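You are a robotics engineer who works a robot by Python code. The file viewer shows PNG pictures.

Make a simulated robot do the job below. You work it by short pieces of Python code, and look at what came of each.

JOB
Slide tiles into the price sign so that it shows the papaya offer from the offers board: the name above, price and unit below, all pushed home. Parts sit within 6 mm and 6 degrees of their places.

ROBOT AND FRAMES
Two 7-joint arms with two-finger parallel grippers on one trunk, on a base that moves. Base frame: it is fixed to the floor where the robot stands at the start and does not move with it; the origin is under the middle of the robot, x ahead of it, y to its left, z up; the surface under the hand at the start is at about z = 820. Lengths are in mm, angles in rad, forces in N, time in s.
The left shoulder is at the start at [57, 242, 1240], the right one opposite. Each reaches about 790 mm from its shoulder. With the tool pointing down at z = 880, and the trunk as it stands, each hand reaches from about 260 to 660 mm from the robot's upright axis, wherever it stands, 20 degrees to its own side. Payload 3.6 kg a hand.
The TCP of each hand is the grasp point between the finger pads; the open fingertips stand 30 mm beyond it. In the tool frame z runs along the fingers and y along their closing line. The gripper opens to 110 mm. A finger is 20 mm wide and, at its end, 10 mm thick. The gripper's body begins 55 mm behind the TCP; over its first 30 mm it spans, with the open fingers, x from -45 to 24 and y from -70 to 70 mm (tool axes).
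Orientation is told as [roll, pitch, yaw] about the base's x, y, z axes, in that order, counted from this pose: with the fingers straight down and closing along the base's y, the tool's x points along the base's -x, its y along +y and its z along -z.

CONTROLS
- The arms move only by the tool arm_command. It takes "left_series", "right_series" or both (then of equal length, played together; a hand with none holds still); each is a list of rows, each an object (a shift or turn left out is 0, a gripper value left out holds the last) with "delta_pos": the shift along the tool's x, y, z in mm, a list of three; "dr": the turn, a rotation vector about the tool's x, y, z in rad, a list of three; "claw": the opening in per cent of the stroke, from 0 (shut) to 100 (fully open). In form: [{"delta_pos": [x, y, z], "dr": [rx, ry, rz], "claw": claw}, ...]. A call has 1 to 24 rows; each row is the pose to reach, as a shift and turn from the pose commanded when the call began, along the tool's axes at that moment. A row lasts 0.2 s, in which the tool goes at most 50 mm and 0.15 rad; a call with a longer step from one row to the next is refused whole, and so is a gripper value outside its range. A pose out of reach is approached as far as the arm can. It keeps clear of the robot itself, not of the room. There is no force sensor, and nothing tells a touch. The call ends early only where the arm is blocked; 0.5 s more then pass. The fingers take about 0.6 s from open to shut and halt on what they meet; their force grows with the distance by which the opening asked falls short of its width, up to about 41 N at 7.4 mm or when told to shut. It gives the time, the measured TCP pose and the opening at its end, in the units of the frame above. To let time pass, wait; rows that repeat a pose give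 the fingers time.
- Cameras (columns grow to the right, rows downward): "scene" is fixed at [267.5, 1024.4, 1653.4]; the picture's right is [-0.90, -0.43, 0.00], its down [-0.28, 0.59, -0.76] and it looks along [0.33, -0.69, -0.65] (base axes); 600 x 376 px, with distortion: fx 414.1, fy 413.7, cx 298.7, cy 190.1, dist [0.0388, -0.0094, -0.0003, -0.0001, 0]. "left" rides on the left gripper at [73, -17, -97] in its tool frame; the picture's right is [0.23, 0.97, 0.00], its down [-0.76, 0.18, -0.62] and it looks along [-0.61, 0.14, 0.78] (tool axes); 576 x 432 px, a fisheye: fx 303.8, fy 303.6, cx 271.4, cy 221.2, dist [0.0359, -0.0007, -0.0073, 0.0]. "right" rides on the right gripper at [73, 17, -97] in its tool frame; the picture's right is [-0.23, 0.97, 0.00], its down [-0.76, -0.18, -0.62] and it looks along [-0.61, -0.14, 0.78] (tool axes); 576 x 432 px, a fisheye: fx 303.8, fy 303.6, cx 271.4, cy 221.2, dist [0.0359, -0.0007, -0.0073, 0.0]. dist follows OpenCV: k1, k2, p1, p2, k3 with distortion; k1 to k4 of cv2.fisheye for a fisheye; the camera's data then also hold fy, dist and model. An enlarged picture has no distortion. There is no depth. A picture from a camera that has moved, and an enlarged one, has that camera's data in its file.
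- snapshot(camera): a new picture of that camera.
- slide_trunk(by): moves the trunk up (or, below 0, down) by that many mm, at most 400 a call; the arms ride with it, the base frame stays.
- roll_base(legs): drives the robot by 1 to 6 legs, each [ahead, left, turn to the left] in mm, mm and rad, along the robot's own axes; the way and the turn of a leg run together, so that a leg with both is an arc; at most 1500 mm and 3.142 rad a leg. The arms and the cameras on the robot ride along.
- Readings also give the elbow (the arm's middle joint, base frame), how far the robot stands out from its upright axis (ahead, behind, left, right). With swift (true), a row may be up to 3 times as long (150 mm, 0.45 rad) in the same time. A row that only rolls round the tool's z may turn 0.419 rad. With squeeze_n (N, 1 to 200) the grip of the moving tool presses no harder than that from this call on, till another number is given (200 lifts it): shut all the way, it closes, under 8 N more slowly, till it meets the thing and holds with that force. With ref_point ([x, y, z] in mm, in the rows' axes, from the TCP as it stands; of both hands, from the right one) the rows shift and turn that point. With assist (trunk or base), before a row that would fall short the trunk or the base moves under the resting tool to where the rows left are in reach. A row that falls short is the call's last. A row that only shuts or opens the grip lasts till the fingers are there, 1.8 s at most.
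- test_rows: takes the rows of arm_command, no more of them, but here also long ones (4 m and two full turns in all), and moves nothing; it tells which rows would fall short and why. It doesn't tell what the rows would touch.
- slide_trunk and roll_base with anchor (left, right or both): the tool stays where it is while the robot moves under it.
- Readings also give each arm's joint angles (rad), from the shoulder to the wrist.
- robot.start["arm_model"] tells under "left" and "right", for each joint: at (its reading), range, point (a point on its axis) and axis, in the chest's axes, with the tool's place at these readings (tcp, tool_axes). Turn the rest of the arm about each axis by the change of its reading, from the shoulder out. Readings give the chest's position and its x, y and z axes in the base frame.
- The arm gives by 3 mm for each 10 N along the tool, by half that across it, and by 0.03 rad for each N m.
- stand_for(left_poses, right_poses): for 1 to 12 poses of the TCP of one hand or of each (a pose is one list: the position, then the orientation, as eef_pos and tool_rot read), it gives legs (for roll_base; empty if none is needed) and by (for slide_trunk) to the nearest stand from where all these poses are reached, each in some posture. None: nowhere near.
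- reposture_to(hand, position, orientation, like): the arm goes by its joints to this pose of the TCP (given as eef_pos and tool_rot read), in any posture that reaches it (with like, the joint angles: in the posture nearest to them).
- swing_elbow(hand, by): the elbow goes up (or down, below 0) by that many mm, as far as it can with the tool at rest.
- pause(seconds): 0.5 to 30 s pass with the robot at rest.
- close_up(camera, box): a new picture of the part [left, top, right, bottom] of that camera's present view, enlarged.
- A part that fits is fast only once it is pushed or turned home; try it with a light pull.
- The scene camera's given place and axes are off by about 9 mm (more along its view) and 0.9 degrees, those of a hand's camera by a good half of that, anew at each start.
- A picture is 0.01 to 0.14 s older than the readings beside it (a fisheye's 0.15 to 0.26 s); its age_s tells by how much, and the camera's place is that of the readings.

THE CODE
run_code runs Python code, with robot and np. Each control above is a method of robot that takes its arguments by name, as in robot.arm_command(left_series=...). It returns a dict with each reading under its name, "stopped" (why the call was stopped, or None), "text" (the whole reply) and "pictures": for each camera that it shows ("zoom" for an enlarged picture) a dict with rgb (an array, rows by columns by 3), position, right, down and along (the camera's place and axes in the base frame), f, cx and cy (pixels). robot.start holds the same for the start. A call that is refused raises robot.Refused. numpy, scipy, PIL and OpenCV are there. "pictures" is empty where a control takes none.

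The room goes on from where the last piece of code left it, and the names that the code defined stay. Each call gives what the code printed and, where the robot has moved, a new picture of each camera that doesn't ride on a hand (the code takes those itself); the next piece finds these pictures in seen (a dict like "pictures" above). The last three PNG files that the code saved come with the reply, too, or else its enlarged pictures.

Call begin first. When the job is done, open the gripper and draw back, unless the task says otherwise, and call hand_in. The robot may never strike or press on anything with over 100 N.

Request:
begin()

```text
The code runs in /workdir/runs/start0.
clock: 0.0
left_eef_pos: [443.6, 227.8, 1270.6]
left_tool_rot: [0.001, -0.002, 0.001]
left_finger_gap: 109.9
left_joint angles: [2.393, 0.745, -1.854, 1.672, 2.861, -2.162, 1.653]
left_elbow: [246.4, 434.3, 1396.7]
right_eef_pos: [336.3, -92.1, 1267.6]
right_tool_rot: [0.0, 0.002, 0.001]
right_finger_gap: 110.0
right_joint angles: [2.189, 0.517, -1.396, 1.955, -1.768, 2.217, -2.388]
right_elbow: [304.3, -372.8, 1383.9]
trunk travel left (down, up): [-355.0, 408.0]
robot x, y, heading: [-4.6, -1.9, -0.001]
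stands out: [498.0, 271.0, 506.0, 434.0]
chest position: [37.8, -0.2, 1240.8]
chest axes: [[0.9947, 0.0, -0.1032], [0.0, 1.0, -0.0001], [0.1032, 0.0001, 0.9947]]
at 0 s; pictures: scene
```

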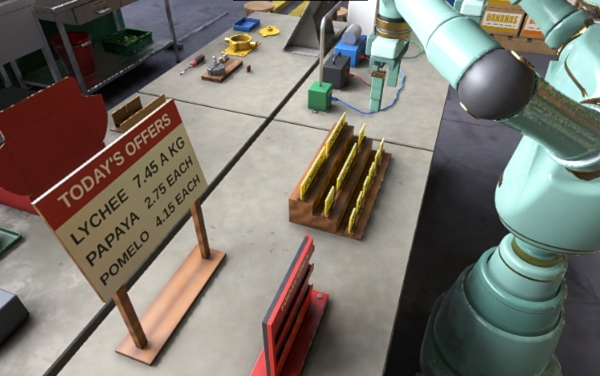

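```python
import numpy as np, json
from PIL import Image
print({k:v for k,v in robot.start.items() if k not in ('pictures','text')})
def save(p,name):
    Image.fromarray(p['rgb']).save(name)
r=robot.snapshot(camera='left'); print(r['text']); L0=r['pictures']['left']; save(L0,'l.png')
r=robot.snapshot(camera='right'); R0=r['pictures']['right']; save(R0,'r.png')
print({k:v for k,v in R0.items() if k!='rgb'})
r=robot.close_up(camera='scene',box=[20,90,230,320]); save(r['pictures']['zoom'],'z.png')
print({k:v for k,v in r['pictures']['zoom'].items() if k!='rgb'})
```

```text
{'stopped': None, 'clock': 0.0, 'left_eef_pos': [443.6, 227.8, 1270.6], 'left_tool_rot': [0.001, -0.002, 0.001], 'left_finger_gap': 109.9, 'left_joint angles': [2.393, 0.745, -1.854, 1.672, 2.861, -2.162, 1.653], 'left_elbow': [246.4, 434.3, 1396.7], 'right_eef_pos': [336.3, -92.1, 1267.6], 'right_tool_rot': [0.0, 0.002, 0.001], 'right_finger_gap': 110.0, 'right_joint angles': [2.189, 0.517, -1.396, 1.955, -1.768, 2.217, -2.388], 'right_elbow': [304.3, -372.8, 1383.9], 'trunk travel left (down, up)': [-355.0, 408.0], 'robot x, y, heading': [-4.6, -1.9, -0.001], 'stands out': [498.0, 271.0, 506.0, 434.0], 'chest position': [37.8, -0.2, 1240.8], 'chest axes': [[0.9947, 0.0, -0.1032], [0.0, 1.0, -0.0001], [0.1032, 0.0001, 0.9947]], 'arm_model': {'left': {'at': [2.39337, 0.74595, -1.85319, 1.6729, 2.8599, -2.16194, 1.65265], 'range': [[-1.15192, 2.96706], [-0.40143, 2.56563], [-2.56563, 2.56563], [0.03491, 2.51327], [-2.86234, 2.86234], [-2.86234, 2.86234], [-3.00197, 3.00197]], 'point': [[19.4, 173.6, 0.2], [19.4, 241.6, 0.2], [66.1, 305.2, 50.6], [194.1, 432.8, 176.7], [265.2, 379.3, 214.5], [381.3, 228.4, 260.0], [387.1, 228.3, 205.3]], 'axis': [[0.0, -1.0, -0.0001], [-0.7333, 0.0, 0.6799], [-0.4994, -0.6786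, -0.5386], [0.5756, 0.2047, -0.7917], [-0.5932, 0.7709, -0.232], [-0.911, 0.0701, 0.4064], [-0.1053, 0.0007, 0.9944]], 'slides': [False, False, False, False, False, False, False], 'tcp': [401.4, 228.2, 71.0], 'tool_axes': [[-0.9944, -0.0012, -0.1053], [-0.0012, 1.0, -0.0008], [0.1053, -0.0007, -0.9944]]}, 'right': {'at': [2.18864, 0.51574, -1.39626, 1.95547, -1.76819, 2.21587, -2.38691], 'range': [[-1.15192, 2.96706], [-0.40143, 2.56563], [-2.56563, 2.56563], [0.03491, 2.51327], [-2.86234, 2.86234], [-2.86234, 2.86234], [-3.00197, 3.00197]], 'point': [[19.4, -173.8, 0.2], [19.4, -241.8, 0.2], [85.7, -288.0, 47.4], [249.2, -370.7, 169.8], [272.3, -284.4, 206.8], [273.8, -92.7, 246.6], [279.4, -92.6, 191.8]], 'axis': [[0.0, -1.0, -0.0001], [0.5796, 0.0001, -0.8149], [0.7088, -0.4933, 0.5042], [-0.6406, -0.151, 0.7529], [0.0077, 0.9792, 0.2029], [-0.5393, 0.6307, -0.558], [0.1023, 0.0004, -0.9948]], 'slides': [False, False, False, False, False, False, False], 'tcp': [293.2, -92.6, 57.5], 'tool_axes': [[-0.9948, -0.0005, -0.1023], [-0.0005, 1.0, 0.0004], [0.1023, 0.0004, -0.9948]]}}}
taken
{'position': array([ 263.5,  -75.8, 1365.2]), 'right': array([2.278e-01, 9.738e-01, 4.000e-04]), 'down': array([ 0.7618, -0.1784,  0.6228]), 'along': array([ 0.6065, -0.1416, -0.7824]), 'f': 303.8, 'cx': 271.4, 'cy': 221.2, 'fy': 303.6, 'dist': array([ 0.0359, -0.0007, -0.0073,  0.    ]), 'model': 'fisheye', 'age_s': 0.222}
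{'position': array([ 267.5, 1024.4, 1653.4]), 'right': array([-0.9019, -0.432 ,  0.    ]), 'down': array([-0.2806,  0.5857, -0.7604]), 'along': array([ 0.3285, -0.6858, -0.6495]), 'f': 680.2, 'cx': 493.5, 'cy': 163.9, 'age_s': 0.035}
at 0 s; pictures: l.png, r.png, z.png
```

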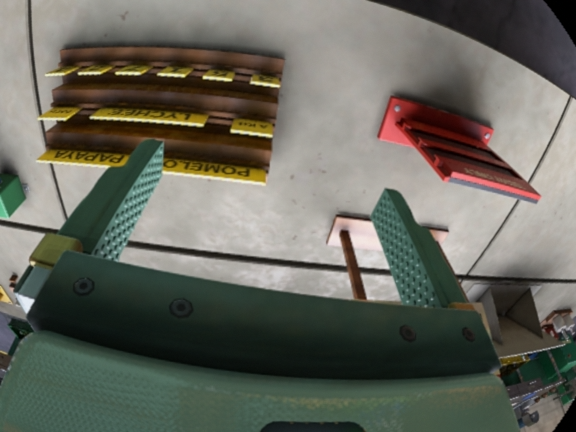

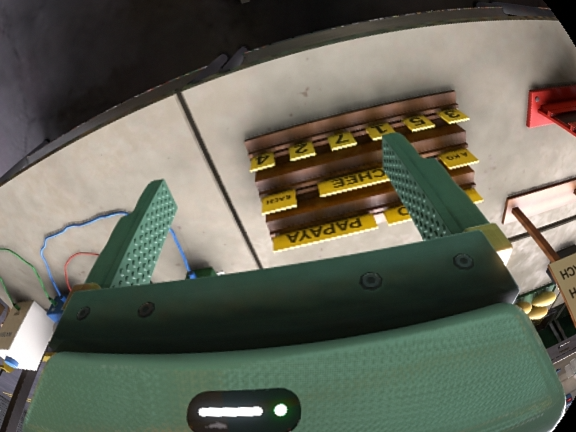

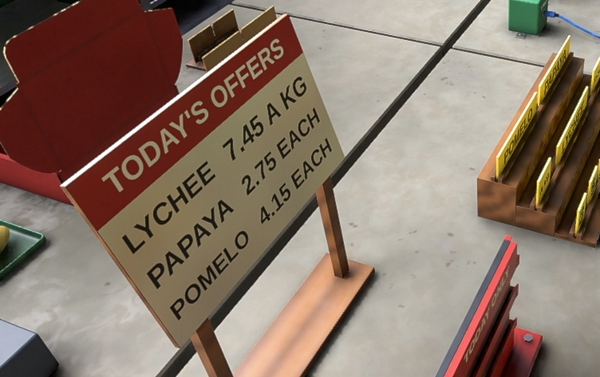

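```python
r=robot.close_up(camera='right',box=[230,70,500,270]); save(r['pictures']['zoom'],'z1.png')
r=robot.close_up(camera='left',box=[360,80,560,220]); save(r['pictures']['zoom'],'z2.png')
r=robot.close_up(camera='scene',box=[220,220,380,376]); save(r['pictures']['zoom'],'z3.png')
```

```text
at 0 s; pictures: z1.png, z2.png, z3.png
```

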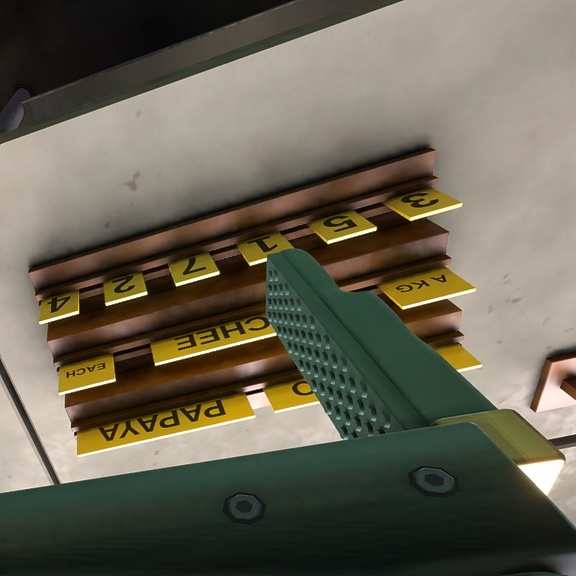

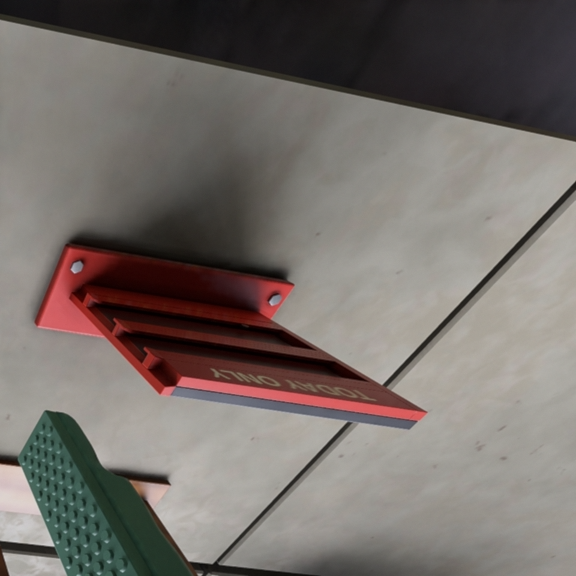

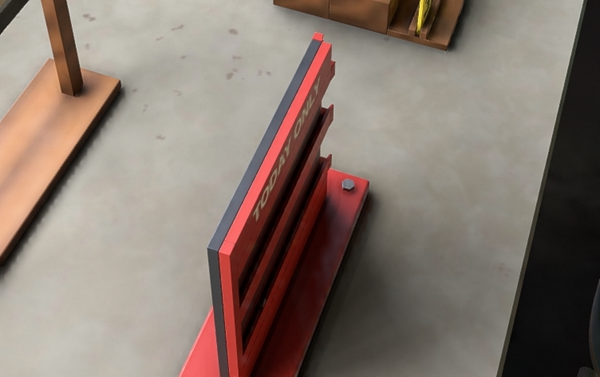

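```python
import cv2
from scipy.spatial.transform import Rotation as Rot
R00=np.diag([-1.,1,-1])
def rpy2R(rpy): return Rot.from_euler('xyz',rpy).as_matrix()@R00
def R2rpy(R): return Rot.from_matrix(R@R00.T).as_euler('xyz')
def ray(p,u,v):
    fx=p['f']; fy=p.get('fy',fx)
    K=np.array([[fx,0,p['cx']],[0,fy,p['cy']],[0,0,1.]])
    pt=np.array([[[u,v]]],float)
    if p.get('model')=='fisheye':
        x=(u-p['cx'])/fx; y=(v-p['cy'])/fy; td=np.hypot(x,y); th=td; k=p['dist']
        for _ in range(20):
            f=th*(1+k[0]*th**2+k[1]*th**4+k[2]*th**6+k[3]*th**8)-td
            df=1+3*k[0]*th**2+5*k[1]*th**4+7*k[2]*th**6+9*k[3]*th**8
            th-=f/df
        s=np.sin(th)/max(td,1e-9); c=np.array([x*s,y*s,np.cos(th)])
    elif 'dist' in p and p['dist'] is not None:
        q=cv2.undistortPoints(pt,K,np.array(p['dist'],float))[0,0]; c=np.array([q[0],q[1],1])
    else:
        c=np.array([(u-p['cx'])/fx,(v-p['cy'])/fy,1])
    d=c[0]*np.array(p['right'])+c[1]*np.array(p['down'])+c[2]*np.array(p['along'])
    return np.array(p['position'],float),d/np.linalg.norm(d)
def proj(p,X):
    X=np.atleast_2d(np.array(X,float))-np.array(p['position'])
    c=np.stack([X@np.array(p['right']),X@np.array(p['down']),X@np.array(p['along'])],1)
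    fx=p['f']; fy=p.get('fy',fx)
    if p.get('model')=='fisheye':
        r=np.hypot(c[:,0],c[:,1]); th=np.arctan2(r,c[:,2]); k=p['dist']
        td=th*(1+k[0]*th**2+k[1]*th**4+k[2]*th**6+k[3]*th**8)
        x=c[:,0]/r*td; y=c[:,1]/r*td
    else:
        x=c[:,0]/c[:,2]; y=c[:,1]/c[:,2]
        if p.get('dist') is not None:
            k=p['dist']; r2=x*x+y*y; f=1+k[0]*r2+k[1]*r2**2+k[4]*r2**3
            x,y=x*f+2*k[2]*x*y+k[3]*(r2+2*x*x), y*f+k[2]*(r2+2*y*y)+2*k[3]*x*y
    return np.stack([fx*x+p['cx'],fy*y+p['cy']],1)
def onplane(p,u,v,val,ax=2):
    o,d=ray(p,u,v); return o+d*(val-o[ax])/d[ax]
def tri(obs):
    A=np.zeros((3,3)); b=np.zeros(3); rs=[ray(*o) for o in obs]
    for o,d in rs:
        M=np.eye(3)-np.outer(d,d); A+=M; b+=M@o
    X=np.linalg.solve(A,b)
    return X,[round(float(np.linalg.norm(np.cross(X-o,d))),2) for o,d in rs]
np.set_printoptions(precision=2,suppress=True,linewidth=160)
S0=robot.start['pictures']['scene']
print('sign base', [onplane(L0,*q,826) for q in [(391,96),(494,126),(378,138)]])
print('sign top', tri([(L0,446,180),(S0,312,238)]), tri([(L0,540,196),(S0,271,323)]))
print('rack',[onplane(R0,*q,830) for q in [(246,140),(455,91)]],[onplane(L0,*q,830) for q in [(62,49),(284,58)]])
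print('papaya',tri([(L0,37,160),(R0,273,249)]))
print('4',tri([(L0,46,75),(R0,251,171)]))
print('3',tri([(L0,280,87),(R0,470,116)]))
print('board base',[onplane(L0,*q,830) for q in [(335,215),(448,230),(327,244)]])
```

```text
sign base [array([452.35, 456.01, 826.  ]), array([425.7 , 715.28, 826.  ]), array([539.85, 464.25, 826.  ])]
sign top (array([ 497.5 ,  490.82, 1032.45]), [4.83, 4.83]) (array([ 472.16,  700.24, 1036.56]), [1.66, 1.66])
rack [array([ 475.98, -174.7 ,  830.  ]), array([447.36, 243.58, 830.  ])] [array([ 474.32, -169.42,  830.  ]), array([440.64, 248.46, 830.  ])]
papaya (array([ 654.85, -164.1 ,  946.84]), [0.34, 0.34])
4 (array([ 514.66, -172.08,  881.96]), [1.63, 1.63])
3 (array([481.78, 250.22, 878.89]), [0.31, 0.31])
board base [array([737.68, 442.71, 830.  ]), array([711.97, 757.  , 830.  ]), array([825.91, 455.13, 830.  ])]
at 0 s; pictures: none, as the robot has not moved
```

```python
print('edge',[onplane(S0,*q,820) for q in [(386,376),(410,260),(433,152),(449,80)]])
print('edge R',[onplane(R0,*q,820) for q in [(178,92),(300,48),(500,19)]])
print('edge L',[onplane(L0,*q,820) for q in [(400,7),(480,46),(560,88)]])
for q in [(33,203),(174,99),(106,301),(207,186)]:
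    o,d=ray(S0,*q); 
    # plane of board
    n=np.array([314,26,0.]);n/=np.linalg.norm(n); P=np.array([770,600,0.])
    print(o+d*((P-o)@n)/(d@n))
print(robot.stand_for(right_poses=[[490,440,900,0.78,0,0]]))
```

```text
edge [array([280.07, 590.05, 820.  ]), array([310.07, 271.03, 820.  ]), array([ 357.98, -239.1 ,  820.  ]), array([ 411.76, -825.89,  820.  ])]
edge R [array([ 353.3 , -271.85,  820.  ]), array([331.46, -41.71, 820.  ]), array([306.5 , 360.72, 820.  ])]
edge L [array([292.31, 416.23, 820.  ]), array([289.98, 598.4 , 820.  ]), array([261.62, 866.66, 820.  ])]
[ 752.65  809.49 1286.72]
[ 778.77  494.08 1279.31]
[ 754.83  783.22 1033.67]
[ 782.79  445.49 1029.93]
{'stopped': None, 'text': 'legs: [[75.0, 150.0, 0.0], [0.0, 0.0, 0.262]]\nby: -100.0', 'legs': [[75.0, 150.0, 0.0], [0.0, 0.0, 0.262]], 'by': -100.0, 'pictures': {}}
at 0 s; pictures: scene
```

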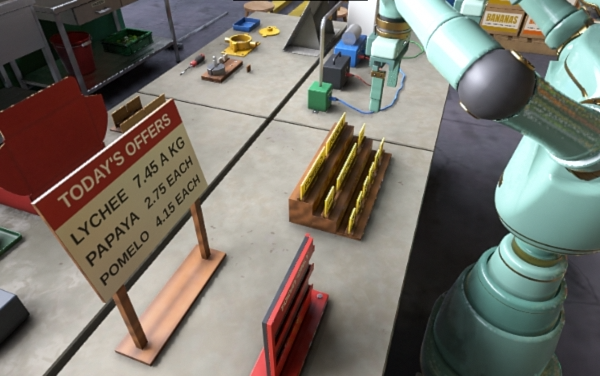

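```python
ST=dict(robot.start)
def upd(r):
    for k,v in r.items():
        if k not in('pictures','text'): ST[k]=v
    return r
def pose(h): return np.array(ST[h+'_eef_pos'],float), rpy2R(ST[h+'_tool_rot'])
def mkrows(h,wps,step=40,astep=0.12,claw=None):
    p0,R0_=pose(h); rows=[]; pa,Ra=p0,R0_
    for (pb,Rb) in wps:
        pb=np.array(pb,float); Rb=Ra if Rb is None else Rb
        rv=Rot.from_matrix(Ra.T@Rb).as_rotvec()
        n=max(1,int(np.ceil(max(np.linalg.norm(pb-pa)/step,np.linalg.norm(rv)/astep))))
        for i in range(1,n+1):
            p=pa+(pb-pa)*i/n; R=Ra@Rot.from_rotvec(rv*i/n).as_matrix()
            row={'delta_pos':(R0_.T@(p-p0)).tolist(),'dr':Rot.from_matrix(R0_.T@R).as_rotvec().tolist()}
            if claw is not None: row['claw']=claw
            rows.append(row)
        pa,Ra=pb,Rb
    return rows
def show(h):
    print(h,np.array(ST[h+'_eef_pos']),np.round(ST[h+'_tool_rot'],3).tolist(),'gap',ST[h+'_finger_gap'],'elbow',ST[h+'_elbow'],'q',ST[h+'_joint angles'],'t',ST['clock'])
def test(h,p,R=None):
    rows=mkrows(h,[(p,R)],step=50,astep=0.15)
    if len(rows)>24: rows=[rows[int(i)] for i in np.linspace(0,len(rows)-1,24)]
    print(robot.test_rows(**{h+'_series':rows})['text'])
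def move(h,p,R=None,step=40,astep=0.12,claw=None,quiet=False,**kw):
    while True:
        rows=mkrows(h,[(p,R)],step,astep,claw)
        last=len(rows)<=24
        r=upd(robot.arm_command(**{h+'_series':rows[:24]},**kw))
        if r['stopped']: print('STOPPED',r['stopped']); show(h); return False
        if last: break
    e=np.linalg.norm(pose(h)[0]-np.array(p))
    if not quiet: show(h)
    if e>3: print('ERR',e,r['text'][:400]); return False
    return True
def grip(h,c,n=1,**kw):
    r=upd(robot.arm_command(**{h+'_series':[{'claw':c}]*n},**kw)); print('gap',ST[h+'_finger_gap'],r['stopped']); return r
def snap(c,name=None):
    p=robot.snapshot(camera=c)['pictures'][c]
    if name: save(p,name)
    return p
def zoom(c,box,name=None):
    p=robot.close_up(camera=c,box=[int(b) for b in box])['pictures']['zoom']
    if name: save(p,name)
    return p
Rl=rpy2R([0,-0.78,0.0])
print(Rl)
test('left',[380,500,1000],Rl)
```

```text
[[-0.71  0.    0.7 ]
 [ 0.    1.    0.  ]
 [-0.7   0.   -0.71]]
every row is in reach
at 0 s; pictures: scene
```

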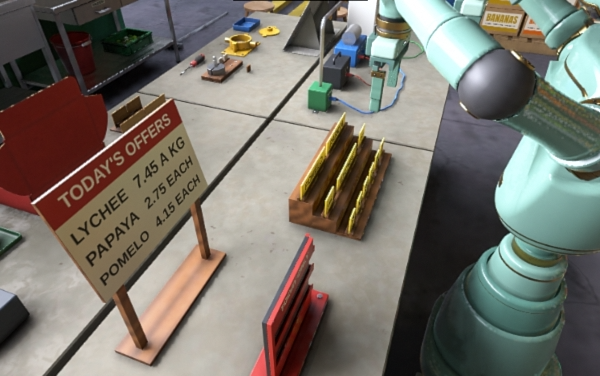

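```python
move('left',[380,500,1150],Rl)
move('left',[380,520,1010],Rl)
L1=snap('left','l.png')
```

```text
left [ 378.6  500.8 1148.6] [0.002, -0.781, -0.004] gap 109.9 elbow [-22.5, 538.2, 1175.6] q [2.307, 1.99, -1.852, 2.204, 1.775, -1.422, 0.648] t 2.1
left [ 381.2  520.1 1011.3] [-0.003, -0.781, 0.008] gap 109.9 elbow [-44.1, 521.8, 1138.8] q [2.318, 2.1, -2.272, 2.105, 1.4, -0.986, 0.415] t 3.5
at 4 s; pictures: scene, l.png
```

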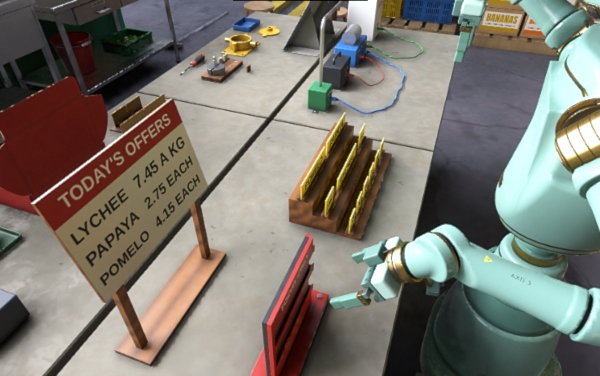

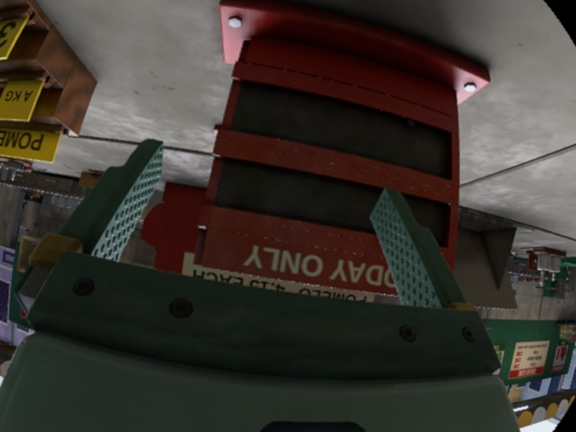

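```python
print({k:v for k,v in ST.items() if k not in('pictures','text','arm_model')})
Z1=zoom('left',[170,20,330,240],'z1.png')
Z2=zoom('left',[330,50,500,290],'z2.png')
```

```text
{'stopped': None, 'clock': 3.5, 'left_eef_pos': [381.2, 520.1, 1011.3], 'left_tool_rot': [-0.003, -0.781, 0.008], 'left_finger_gap': 109.9, 'left_joint angles': [2.318, 2.1, -2.272, 2.105, 1.4, -0.986, 0.415], 'left_elbow': [-44.1, 521.8, 1138.8], 'right_eef_pos': [335.2, -93.9, 1267.3], 'right_tool_rot': [0.0, 0.002, 0.001], 'right_finger_gap': 110.0, 'right_joint angles': [2.189, 0.517, -1.396, 1.955, -1.768, 2.215, -2.388], 'right_elbow': [304.3, -372.8, 1383.9], 'trunk travel left (down, up)': [-355.0, 408.0], 'robot x, y, heading': [-4.6, -1.9, -0.001], 'stands out': [410.0, 271.0, 596.0, 434.0], 'chest position': [37.1, -0.3, 1242.4], 'chest axes': [[0.9947, 0.0, -0.103], [0.0, 1.0, -0.0001], [0.103, 0.0001, 0.9947]], "left joints allow a turn about the tool's z of": [3.491, -2.618]}
at 4 s; pictures: z1.png, z2.png
```

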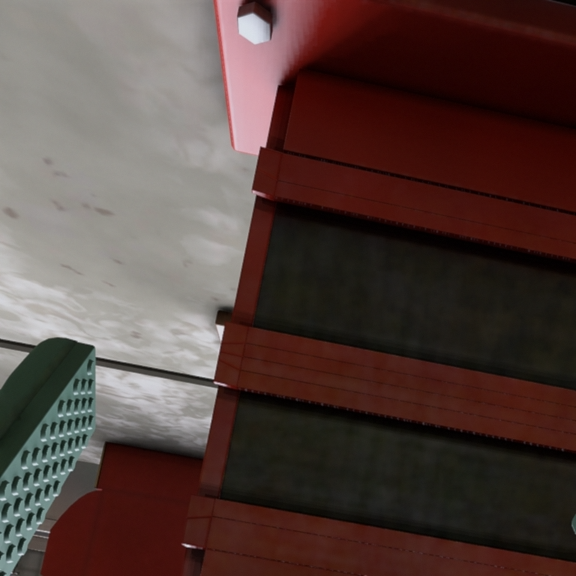

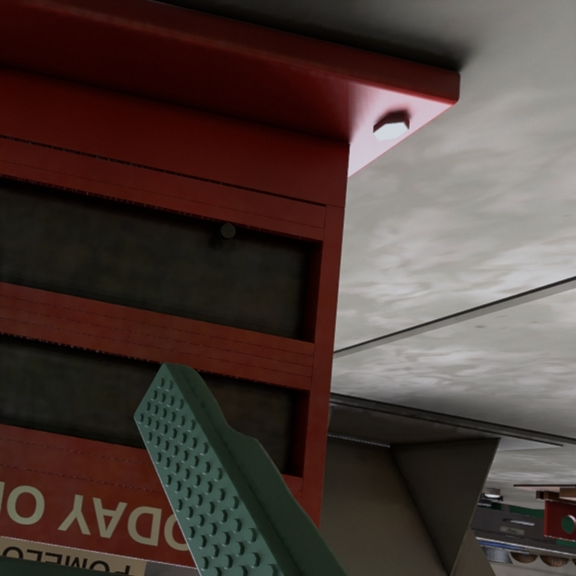

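```python
move('left',[385,470,960],Rl)
L2=snap('left','l.png')
Z3=zoom('left',[220,30,400,300],'z1.png')
a=0.6
ps=[[500,-90,890,0,-a,1.65],[490,130,890,0,-a,1.65],[495,460,920,0,-a,1.67],[495,460,990,0,-a,1.67]]
print(robot.stand_for(right_poses=ps)['text'])
print(robot.stand_for(right_poses=ps+[[580,-140,930,0,-a,1.65],[655,-160,960,0,-a,1.65]])['text'])
print(robot.stand_for(right_poses=ps[2:])['text'])
```

```text
left [386.3 469.5 961.7] [0.001, -0.777, -0.001] gap 109.9 elbow [-27.0, 534.6, 1152.0] q [2.281, 2.005, -2.506, 2.171, 1.016, -0.801, 0.709] t 4.5
legs: [[75.0, 150.0, 0.0], [0.0, 0.0, 0.262]]
by: -200.0
legs: [[75.0, 150.0, 0.0], [0.0, 0.0, 0.262]]
by: -200.0
legs: [[75.0, 150.0, 0.0], [0.0, 0.0, 0.262]]
by: -200.0
at 4 s; pictures: scene, l.png, z1.png
```

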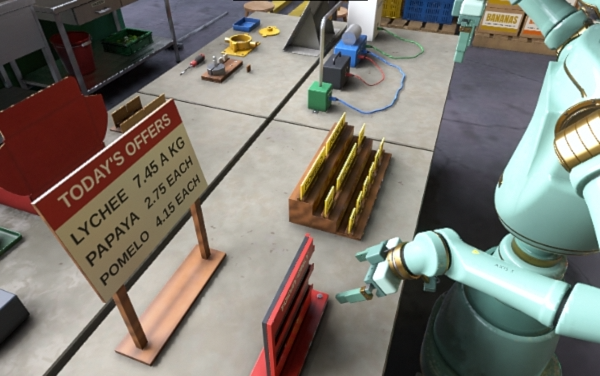

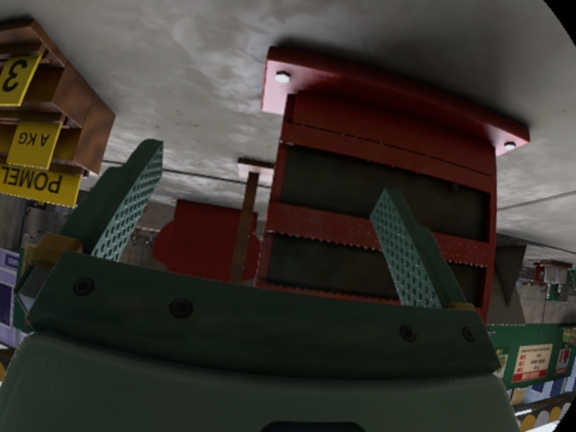

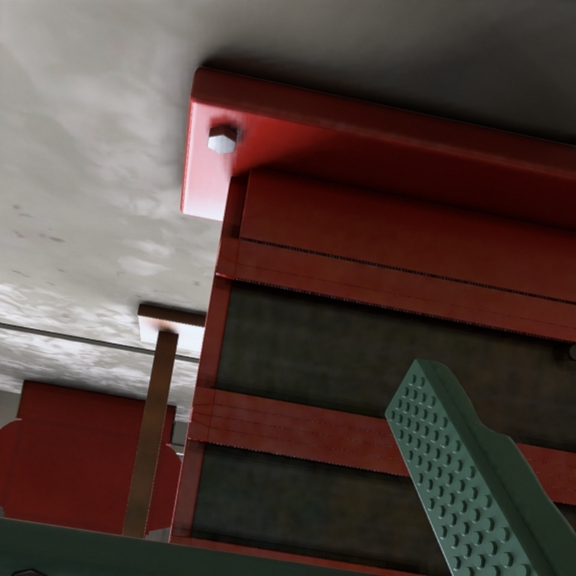

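```python
move('left',[360,470,1200],Rl)
r=upd(robot.roll_base(legs=[[-15,250,0.0],[0,0,0.09]])); print(r['text'])
AM=robot.start['arm_model']
def fk_chest(h,q):
    m=AM[h]; R=np.eye(3); t=np.zeros(3); pts=[]
    for i in range(7):
        ax=np.array(m['axis'][i]); ax=ax/np.linalg.norm(ax); p=np.array(m['point'][i])
        pts.append(R@p+t)
        Ri=Rot.from_rotvec(ax*(q[i]-m['at'][i])).as_matrix()
        t=R@(p-Ri@p)+t; R=R@Ri
    return R@np.array(m['tcp'])+t, R@np.array(m['tool_axes']).T, np.array(pts)
def fk(h,q,chest=None):
    cp,cR=chest if chest else (np.array(ST['chest position']),np.array(ST['chest axes']).T)
    p,R,pts=fk_chest(h,q); return cR@p+cp,cR@R,pts@cR.T+cp
for h in ('left','right'):
    p,R,pts=fk(h,ST[h+'_joint angles']); print(p,R2rpy(R),pts[3]); show(h)
```

```text
left [ 360.3  470.1 1198.2] [-0.002, -0.776, 0.0] gap 109.9 elbow [-24.5, 543.7, 1207.3] q [2.1, 1.951, -1.518, 2.306, 1.927, -1.522, 0.815] t 6.1
clock: 9.0
left_eef_pos: [301.3, 746.3, 1196.8]
left_tool_rot: [-0.001, -0.778, 0.085]
left_finger_gap: 109.9
left_joint angles: [2.1, 1.951, -1.524, 2.307, 1.922, -1.517, 0.813]
left_elbow: [-86.8, 787.4, 1207.9]
right_eef_pos: [328.0, 186.9, 1268.4]
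right_tool_rot: [-0.001, 0.001, 0.086]
right_finger_gap: 110.0
right_joint angles: [2.18, 0.517, -1.4, 1.96, -1.772, 2.21, -2.382]
right_elbow: [319.4, -92.3, 1386.4]
trunk travel left (down, up): [-358.0, 405.0]
robot x, y, heading: [-16.7, 246.2, 0.086]
stands out: [395.0, 274.0, 603.0, 434.0]
chest position: [21.8, 252.7, 1245.2]
chest axes: [[0.9911, 0.0865, -0.1013], [-0.087, 0.9962, 0.0003], [0.101, 0.0086, 0.9949]]
[ 301.47  747.22 1199.02] [-0.   -0.78  0.08] [ -87.14  787.44 1208.02]
left [ 301.3  746.3 1196.8] [-0.001, -0.778, 0.085] gap 109.9 elbow [-86.8, 787.4, 1207.9] q [2.1, 1.951, -1.524, 2.307, 1.922, -1.517, 0.813] t 9.0
[ 327.42  186.19 1268.74] [-0.    0.    0.09] [ 319.37  -93.82 1386.48]
right [ 328.   186.9 1268.4] [-0.001, 0.001, 0.086] gap 110.0 elbow [319.4, -92.3, 1386.4] q [2.18, 0.517, -1.4, 1.96, -1.772, 2.21, -2.382] t 9.0
at 9 s; pictures: scene
```

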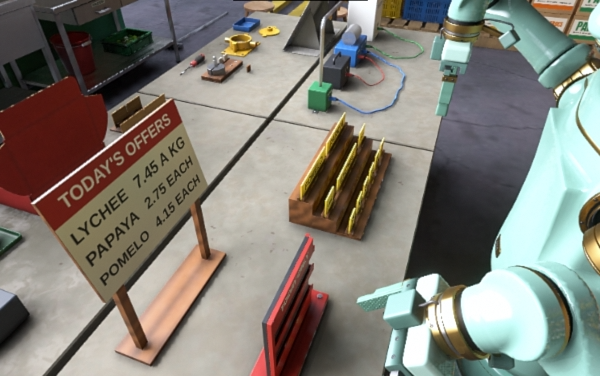

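```python
r=upd(robot.slide_trunk(by=-100)); print(r['text'])
from scipy.optimize import least_squares
def ik(h,p,R,q0,chest=None,w=0.5):
    rg=np.array(AM[h]['range']); q0=np.clip(np.array(q0,float),rg[:,0]+1e-3,rg[:,1]-1e-3)
    def f(q):
        pp,RR,_=fk(h,q,chest)
        return np.concatenate([pp-p,200*Rot.from_matrix(RR@R.T).as_rotvec(),w*(q-q0)])
    s=least_squares(f,q0,bounds=(rg[:,0],rg[:,1]),max_nfev=60)
    return s.x,np.linalg.norm(s.fun[:6])
def iks(h,p,R,n=15,chest=None):
    rg=np.array(AM[h]['range']); out=[]
    rs=np.random.RandomState(0)
    for i in range(n):
        q,e=ik(h,np.array(p,float),R,rs.uniform(rg[:,0],rg[:,1]),chest)
        if e<1: out.append((round(float(np.min(np.minimum(q-rg[:,0],rg[:,1]-q))),2),q,fk(h,q,chest)[2][3]))
    out.sort(key=lambda x:-x[0]); return out
for P in [[500,-90,890],[495,460,920],[655,-160,960]]:
    print(P)
    for o in iks('right',P,rpy2R([0,-0.6,1.66]))[:8]: print('  ',o)
```

```text
clock: 10.8
left_eef_pos: [301.3, 747.7, 1099.1]
left_tool_rot: [0.0, -0.777, 0.086]
left_finger_gap: 109.9
left_joint angles: [1.175, 2.304, -0.909, 2.363, 2.005, -0.787, 0.459]
left_elbow: [-117.7, 730.4, 1259.6]
right_eef_pos: [325.8, 186.6, 1167.7]
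right_tool_rot: [-0.001, 0.0, 0.086]
right_finger_gap: 110.0
right_joint angles: [2.334, 0.531, -1.405, 2.047, -1.651, 2.135, -2.267]
right_elbow: [339.6, -95.0, 1298.5]
trunk travel left (down, up): [-258.0, 505.0]
robot x, y, heading: [-16.8, 246.2, 0.086]
stands out: [404.0, 274.0, 561.0, 438.0]
chest position: [51.7, 255.1, 1143.6]
chest axes: [[0.9784, 0.0849, -0.1886], [-0.0865, 0.9963, -0.0004], [0.1878, 0.0167, 0.9821]]
[500, -90, 890]
   (1.01, array([ 0.96,  1.18, -0.79,  1.51, -1.79,  1.75,  1.2 ]), array([ 225.88, -254.44, 1055.83]))
   (0.69, array([ 1.76,  1.25, -1.88,  1.51, -1.32,  1.4 ,  1.2 ]), array([ 240.  , -260.04, 1131.81]))
   (0.5, array([ 0.76,  1.06, -0.44,  1.51,  2.37, -1.97, -0.72]), array([ 224.76, -239.47, 1016.57]))
   (0.3, array([-0.74,  2.27,  0.14,  1.51, -0.42,  1.08,  0.8 ]), array([ 292.23, -204.07, 1238.16]))
   (0.27, array([ 1.78, -0.13,  1.9 ,  1.51, -0.65, -2.31, -2.09]), array([ 402.4 ,   56.04, 1138.35]))
   (0.24, array([ 1.67, -0.16,  1.75,  1.51,  0.74,  2.57, -0.82]), array([ 399.29,   64.33, 1105.64]))
   (0.13, array([-0.74,  2.43, -0.06,  1.51, -2.67, -1.09, -1.98]), array([ 314.59, -169.46, 1259.15]))
   (0.13, array([ 2.16,  0.13,  2.44,  1.51, -1.52, -1.61, -2.37]), array([ 387.3 ,  -17.55, 1238.49]))
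[495, 460, 920]
   (0.31, array([ 1.4 , -0.09, -1.21,  1.14, -2.21,  1.43,  2.25]), array([ 377.6 ,   95.52, 1039.86]))
   (0.3, array([ 1.86, -0.1 , -1.97,  1.14, -1.17,  0.83,  2.32]), array([ 392.99,   99.31, 1160.46]))
   (0.06, array([ 1.07, -0.34, -0.59,  1.14,  1.34, -1.93, -0.09]), array([318.31, 156.  , 975.38]))
   (0.0, array([ 1.03, -0.4 , -0.49,  1.14,  1.26, -2.  , -0.11]), array([306.7 , 169.59, 971.96]))
   (0.0, array([ 2.15, -0.32, -2.51,  1.14, -2.86, -0.64, -1.03]), array([ 359.  ,  153.67, 1228.05]))
   (0.0, array([ 1.03, -0.4 , -0.49,  1.14,  1.26, -2.  , -0.11]), array([306.7 , 169.59, 971.97]))
[655, -160, 960]
at 11 s; pictures: scene
```

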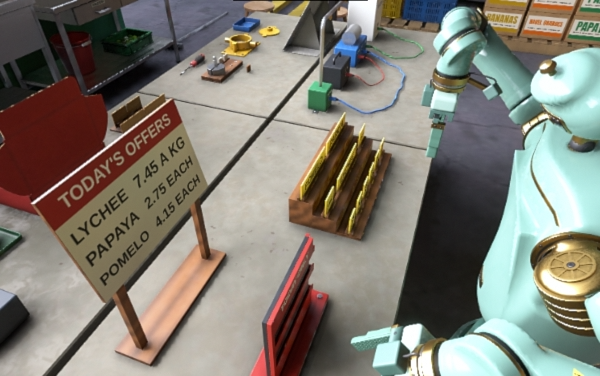

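```python
RA=rpy2R([0,-0.6,1.68])
q,e=ik('right',np.array([420,200,1130.]),RA,[1.6,0.6,-1.5,1.6,-1.6,1.5,1.7]); print(q,e,fk('right',q)[2][3])
r=upd(robot.reposture_to(hand='right',position=[420,200,1130],orientation=[0,-0.6,1.68],like=q.tolist())); print(r['text'])
R1=snap('right','r.png')
```

```text
[ 1.91  0.78 -1.26  1.98 -1.57  1.59  2.35] 0.0017270555887080056 [ 344.55 -163.53 1185.5 ]
clock: 15.7
left_eef_pos: [302.2, 747.4, 1096.9]
left_tool_rot: [0.0, -0.78, 0.085]
left_finger_gap: 109.9
left_joint angles: [1.169, 2.311, -0.913, 2.368, 2.002, -0.768, 0.45]
left_elbow: [-118.2, 729.1, 1263.0]
right_eef_pos: [420.1, 199.8, 1129.7]
right_tool_rot: [0.004, -0.598, 1.682]
right_finger_gap: 110.0
right_joint angles: [1.911, 0.784, -1.258, 1.984, -1.574, 1.595, 2.347]
right_elbow: [347.5, -164.8, 1182.2]
trunk travel left (down, up): [-258.0, 505.0]
robot x, y, heading: [-16.7, 246.2, 0.086]
stands out: [501.0, 274.0, 560.0, 512.0]
chest position: [52.4, 256.1, 1143.5]
chest axes: [[0.9782, 0.0849, -0.1896], [-0.0865, 0.9963, -0.0001], [0.1888, 0.0165, 0.9819]]
at 16 s; pictures: scene, r.png
```

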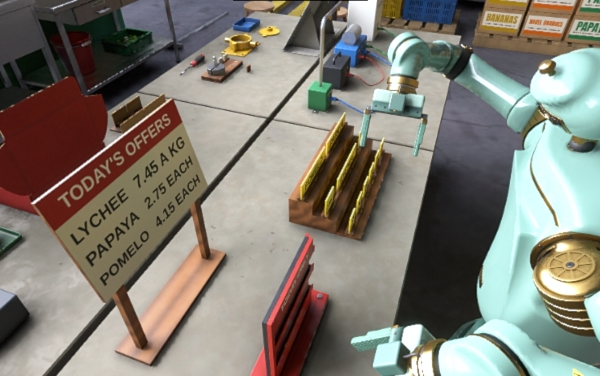

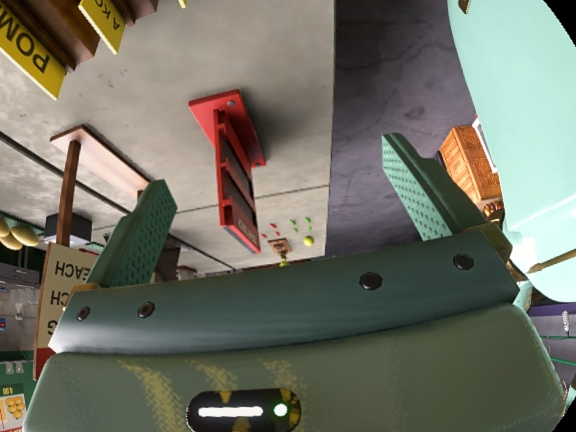

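```python
move('right',[500,400,1060],RA)
move('right',[505,420,990],RA)
R2=snap('right','r.png')
print(proj(R2,[[490,480,870],[490,480,1030]]))
```

```text
right [ 502.   399.7 1060.7] [0.001, -0.597, 1.678] gap 110.0 elbow [404.3, 30.0, 1165.2] q [1.824, 0.136, -1.405, 1.328, -1.726, 1.422, 2.32] t 17.3
right [504.9 421.6 988.9] [-0.005, -0.601, 1.68] gap 110.0 elbow [401.9, 49.0, 1124.1] q [1.702, 0.077, -1.456, 1.274, -1.778, 1.304, 2.328] t 18.2
[[278.86  86.64]
 [316.98 312.48]]
at 18 s; pictures: scene, r.png
```

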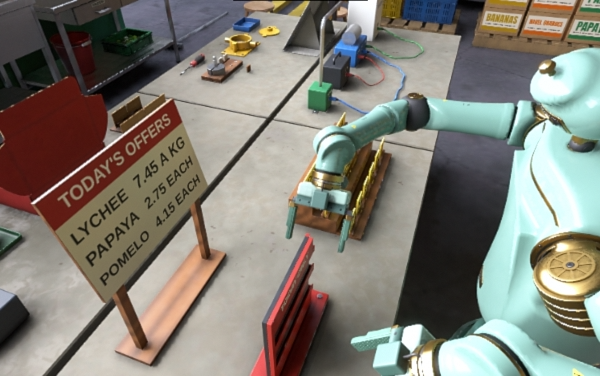

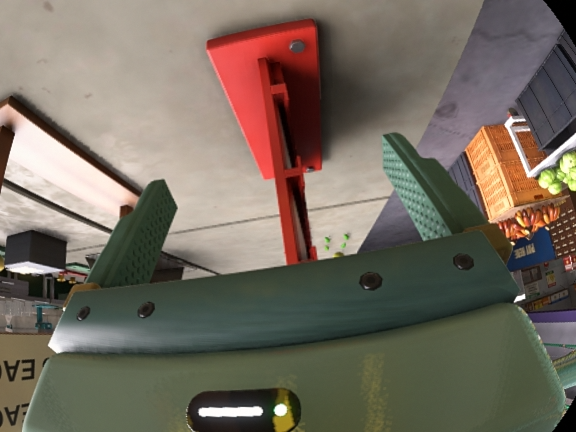

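```python
Z4=zoom('right',[230,50,330,150],'z1.png')
Z5=zoom('right',[240,130,340,230],'z2.png')
Z6=zoom('right',[250,180,350,280],'z3.png')
```

```text
at 18 s; pictures: z1.png, z2.png, z3.png
```

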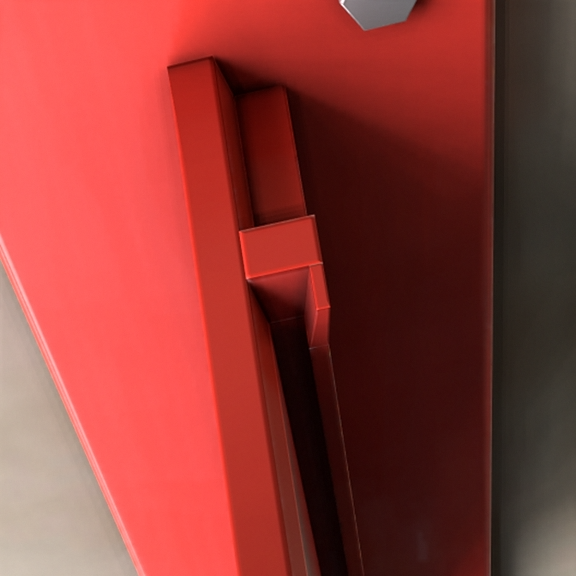

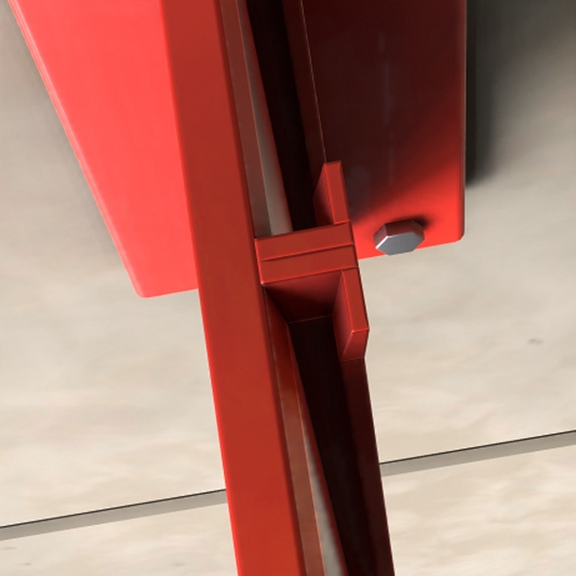

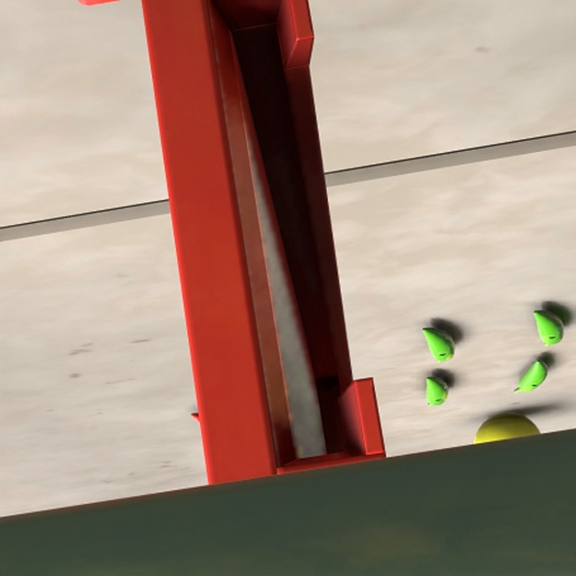

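```python
POS={}
POS['Z4']=pose('right')
move('right',[430,425,975],rpy2R([0,-0.7,1.25]))
R3=snap('right','r.png')
f1=onplane(Z4,322,264,478,1); f2=onplane(Z5,357,268,478,1); f3=onplane(Z6,384,452,478,1); print(f1,f2,f3)
def zoomat(c,X,half,name=None,base=None):
    b=base or snap(c); u,v=proj(b,X)[0]
    u=np.clip(u,half,576-half); v=np.clip(v,half,432-half)
    return zoom(c,[u-half,v-half,u+half,v+half],name)
Z7=zoomat('right',f1,50,'z1.png',R3); Z8=zoomat('right',f2,50,'z2.png',R3)
```

```text
right [428.6 422.9 976.3] [-0.001, -0.708, 1.249] gap 110.0 elbow [380.8, 38.3, 1009.7] q [1.29, 0.089, -1.154, 1.815, -2.702, 1.6, 3.011] t 19.5
[484.77 478.   878.02] [485.08 478.   946.8 ] [ 485.12  478.   1000.24]
at 19 s; pictures: scene, r.png, z1.png, z2.png
```

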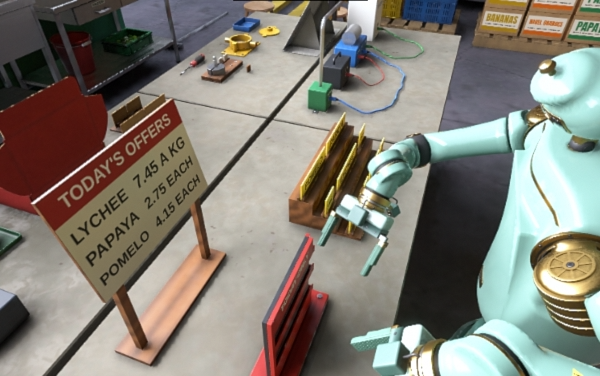

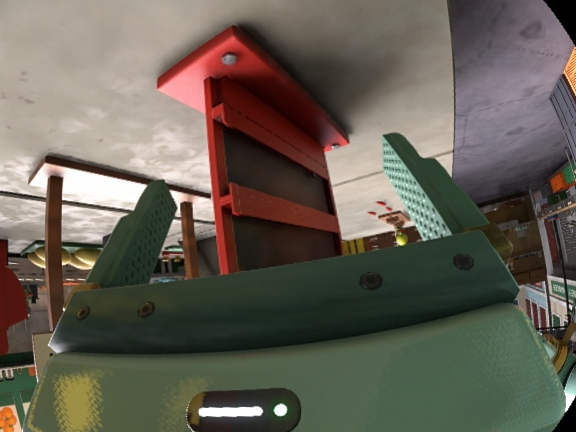

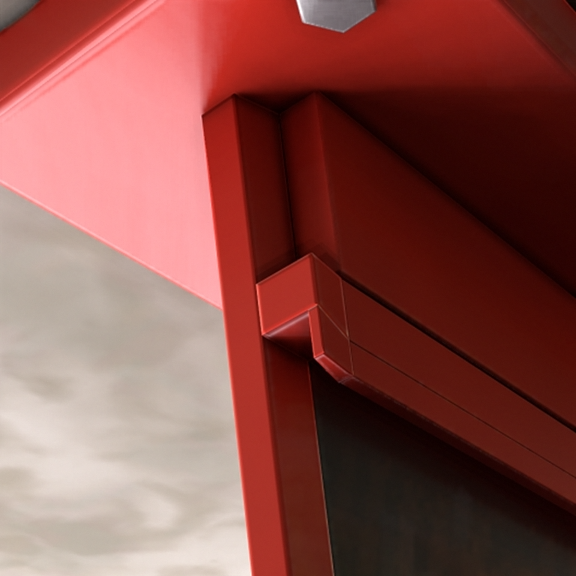

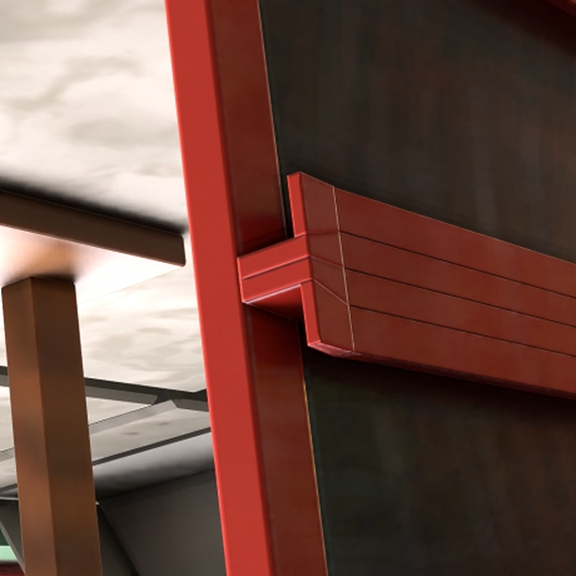

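```python
POS['Z7']=pose('right')
F={'A1':[(Z4,240,231),(Z7,257,284)],'A2':[(Z4,314,215),(Z7,313,254)],'A3':[(Z4,247,279),(Z7,263,335)],'A4':[(Z4,322,264),(Z7,318,304)],
'A5':[(Z4,329,307),(Z7,324,353)],'A6':[(Z4,317,309),(Z7,314,358)],'A7':[(Z4,328,344),(Z7,353,375)],
'B1':[(Z5,256,238),(Z8,238,258)],'B2':[(Z5,350,222),(Z8,306,233)],'B3':[(Z5,263,286),(Z8,243,302)],'B4':[(Z5,357,268),(Z8,313,279)],
'B5':[(Z5,340,160),(Z8,300,172)],'B6':[(Z5,325,163),(Z8,288,176)],'B7':[(Z5,368,329),(Z8,320,342)],'B8':[(Z5,352,331),(Z8,308,345)],'B9':[(Z5,366,358),(Z8,354,351)],
'P1':[(Z4,168,67),(Z7,203,116)],'P2':[(Z4,213,56),(Z7,235,95)],'P3':[(Z4,285,85),(Z7,319,91)]}
for k,v in F.items(): print(k,*tri(v))
```

```text
A1 [495.44 481.47 866.31] [0.36, 0.36]
A2 [484.41 480.95 866.31] [0.22, 0.22]
A3 [495.51 481.55 874.91] [0.37, 0.37]
A4 [484.51 480.91 874.86] [0.47, 0.47]
A5 [484.58 480.83 882.73] [0.31, 0.31]
A6 [486.33 480.67 882.88] [0.3, 0.3]
A7 [484.95 488.47 882.83] [0.32, 0.32]
B1 [495.63 481.15 939.29] [0.35, 0.35]
B2 [484.78 480.56 939.26] [0.46, 0.46]
B3 [495.7  481.32 945.11] [0.54, 0.54]
B4 [484.86 480.9  944.96] [0.43, 0.43]
B5 [484.66 480.67 931.32] [0.3, 0.3]
B6 [486.43 480.66 931.36] [0.35, 0.35]
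B7 [484.84 480.6  952.79] [0.35, 0.35]
B8 [486.64 480.66 952.72] [0.35, 0.35]
B9 [484.97 488.07 953.01] [0.49, 0.49]
P1 [502.5  482.13 832.76] [0.3, 0.3]
P2 [495.4  481.46 832.95] [0.23, 0.23]
P3 [484.62 488.89 833.01] [0.22, 0.22]
at 19 s; pictures: none, as the robot has not moved
```

```python
move('right',[450,350,1080],RA)
move('right',[440,50,1080],RA)
FG={}
for c in (100,50,0):
    grip('right',c); robot.pause(seconds=0.5); upd(robot.pause(seconds=0.5))
    b=snap('right','r.png'); g=ST['right_finger_gap']; p,R=pose('right')
    zs=[]
    for s in (-1,1):
        zs.append(zoomat('right',p+R@np.array([5,s*(g/2+2),22]),45,None,b))
    FG[c]=(g,p,R,zs)
    Image.fromarray(np.hstack([z['rgb'] for z in zs])).save(f'f{c}.png')
```

```text
right [ 451.1  351.6 1081.2] [0.008, -0.593, 1.677] gap 110.0 elbow [401.7, -2.5, 1100.7] q [1.58, 0.223, -1.023, 1.67, -2.15, 1.82, 2.367] t 20.7
right [ 439.6   49.4 1077.2] [-0.004, -0.604, 1.678] gap 110.0 elbow [270.1, -238.8, 1101.1] q [1.367, 1.11, -0.761, 1.988, -1.772, 1.943, 1.836] t 22.8
gap 110.0 None
gap 55.0 None
gap 0.0 None
at 28 s; pictures: scene, f50.png, r.png, f0.png
```

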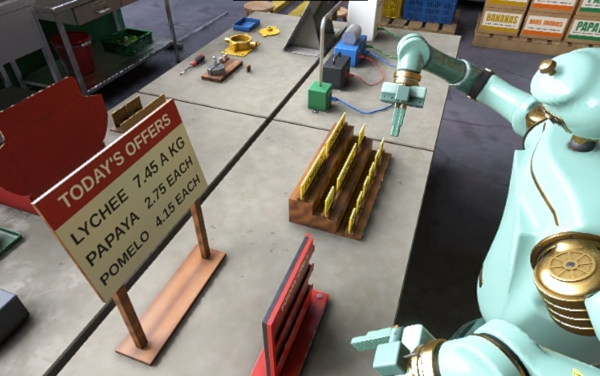

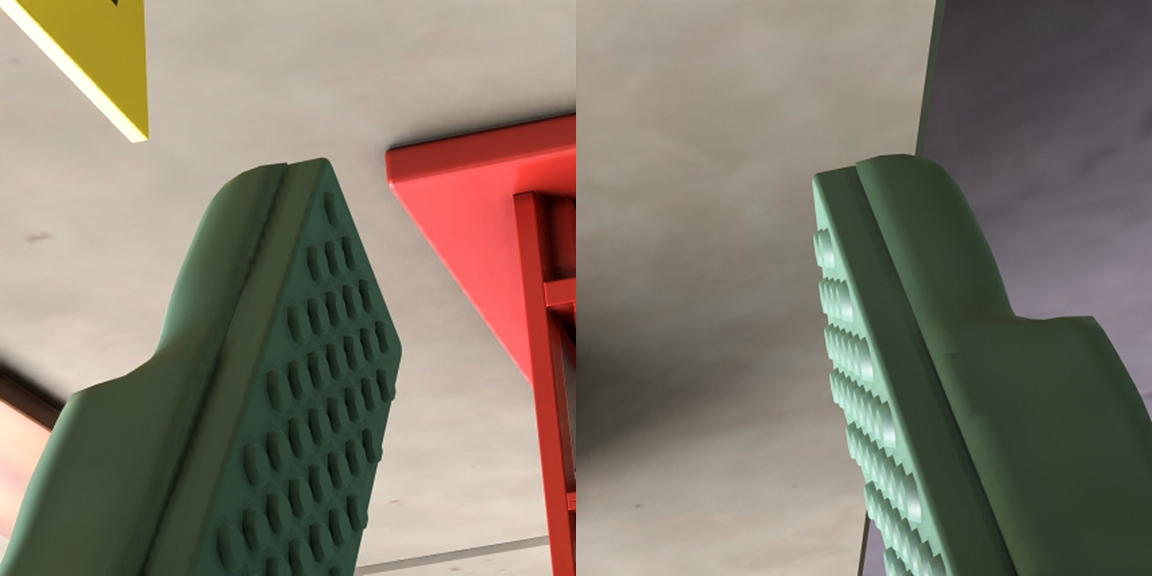

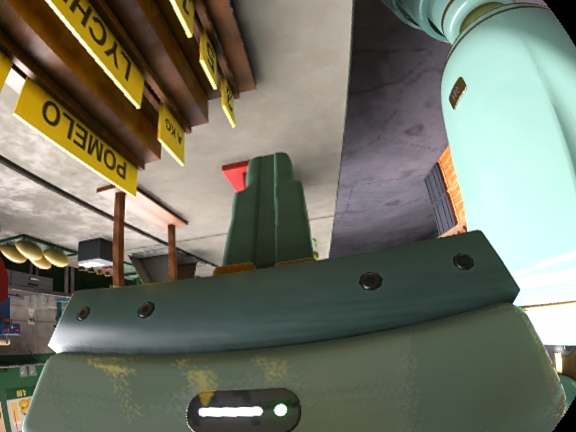

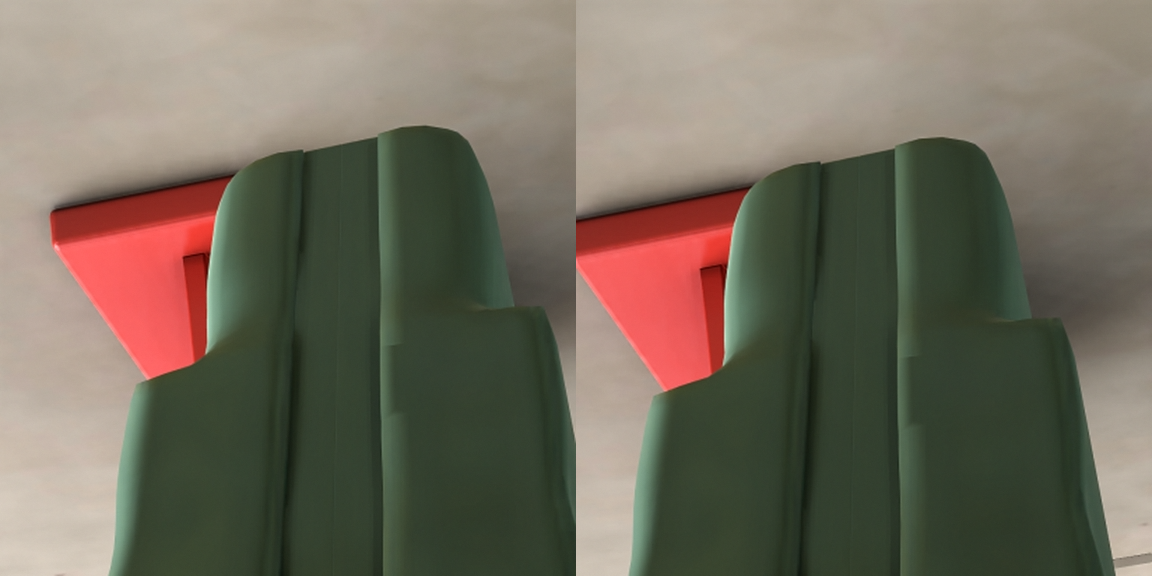

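View /workdir/runs/start0/f100.png

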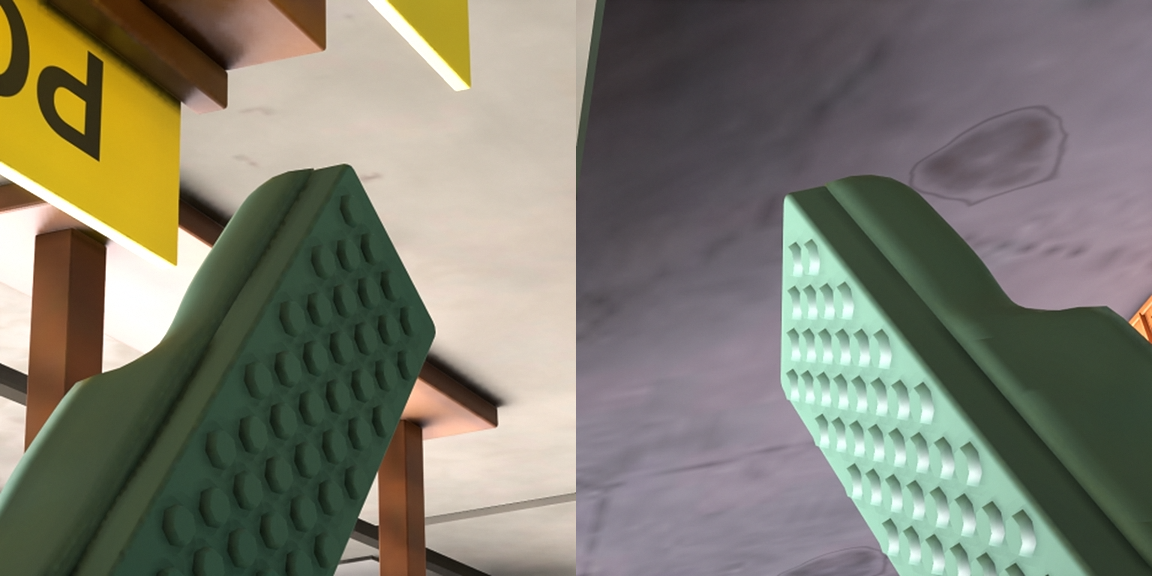

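```python
def toolray(z,u,v,p,R):
    o,d=ray(z,u,v); return R.T@(o-p),R.T@d
obs=[(100,0,346,164,-1),(100,1,209,195,1),(50,0,326,158,-1),(50,1,237,175,1),(0,0,341,144,0)]
obs2=[(100,0,436,332,-1),(100,1,206,385,1),(50,0,402,350,-1)]
def resid(x,ob):
    out=[]
    for c,i,u,v,s in ob:
        g,p,R,zs=FG[c]; o,d=toolray(zs[i],u,v,p,R)
        d=Rot.from_rotvec([x[3],0,x[4]]).apply(d) if len(x)>3 else d
        out+=list(np.cross(np.array([x[0],x[1]+s*g/2,x[2]])-o,d))
    return np.array(out)
print(toolray(FG[0][3][0],288,288,FG[0][1],FG[0][2]))
for ob in (obs,obs2):
    s=least_squares(resid,[10,0,30.],args=(ob,)); print(s.x,np.abs(s.fun).max())
s=least_squares(resid,[10,0,30.,0,0],args=(obs,)); print(s.x,s.x[3:]*1000,np.abs(s.fun).max())
```

```text
(array([ 72.13,  18.43, -95.85]), array([-0.48, -0.15,  0.86]))
[11.43  1.32 32.22] 1.2795370600835305
[-7.74  0.7  32.69] 0.21474578790635235
[10.84 10.27 33.33 -0.05 -0.03] [-50.71 -29.7 ] 0.8311735053611464
at 28 s; pictures: none, as the robot has not moved
```

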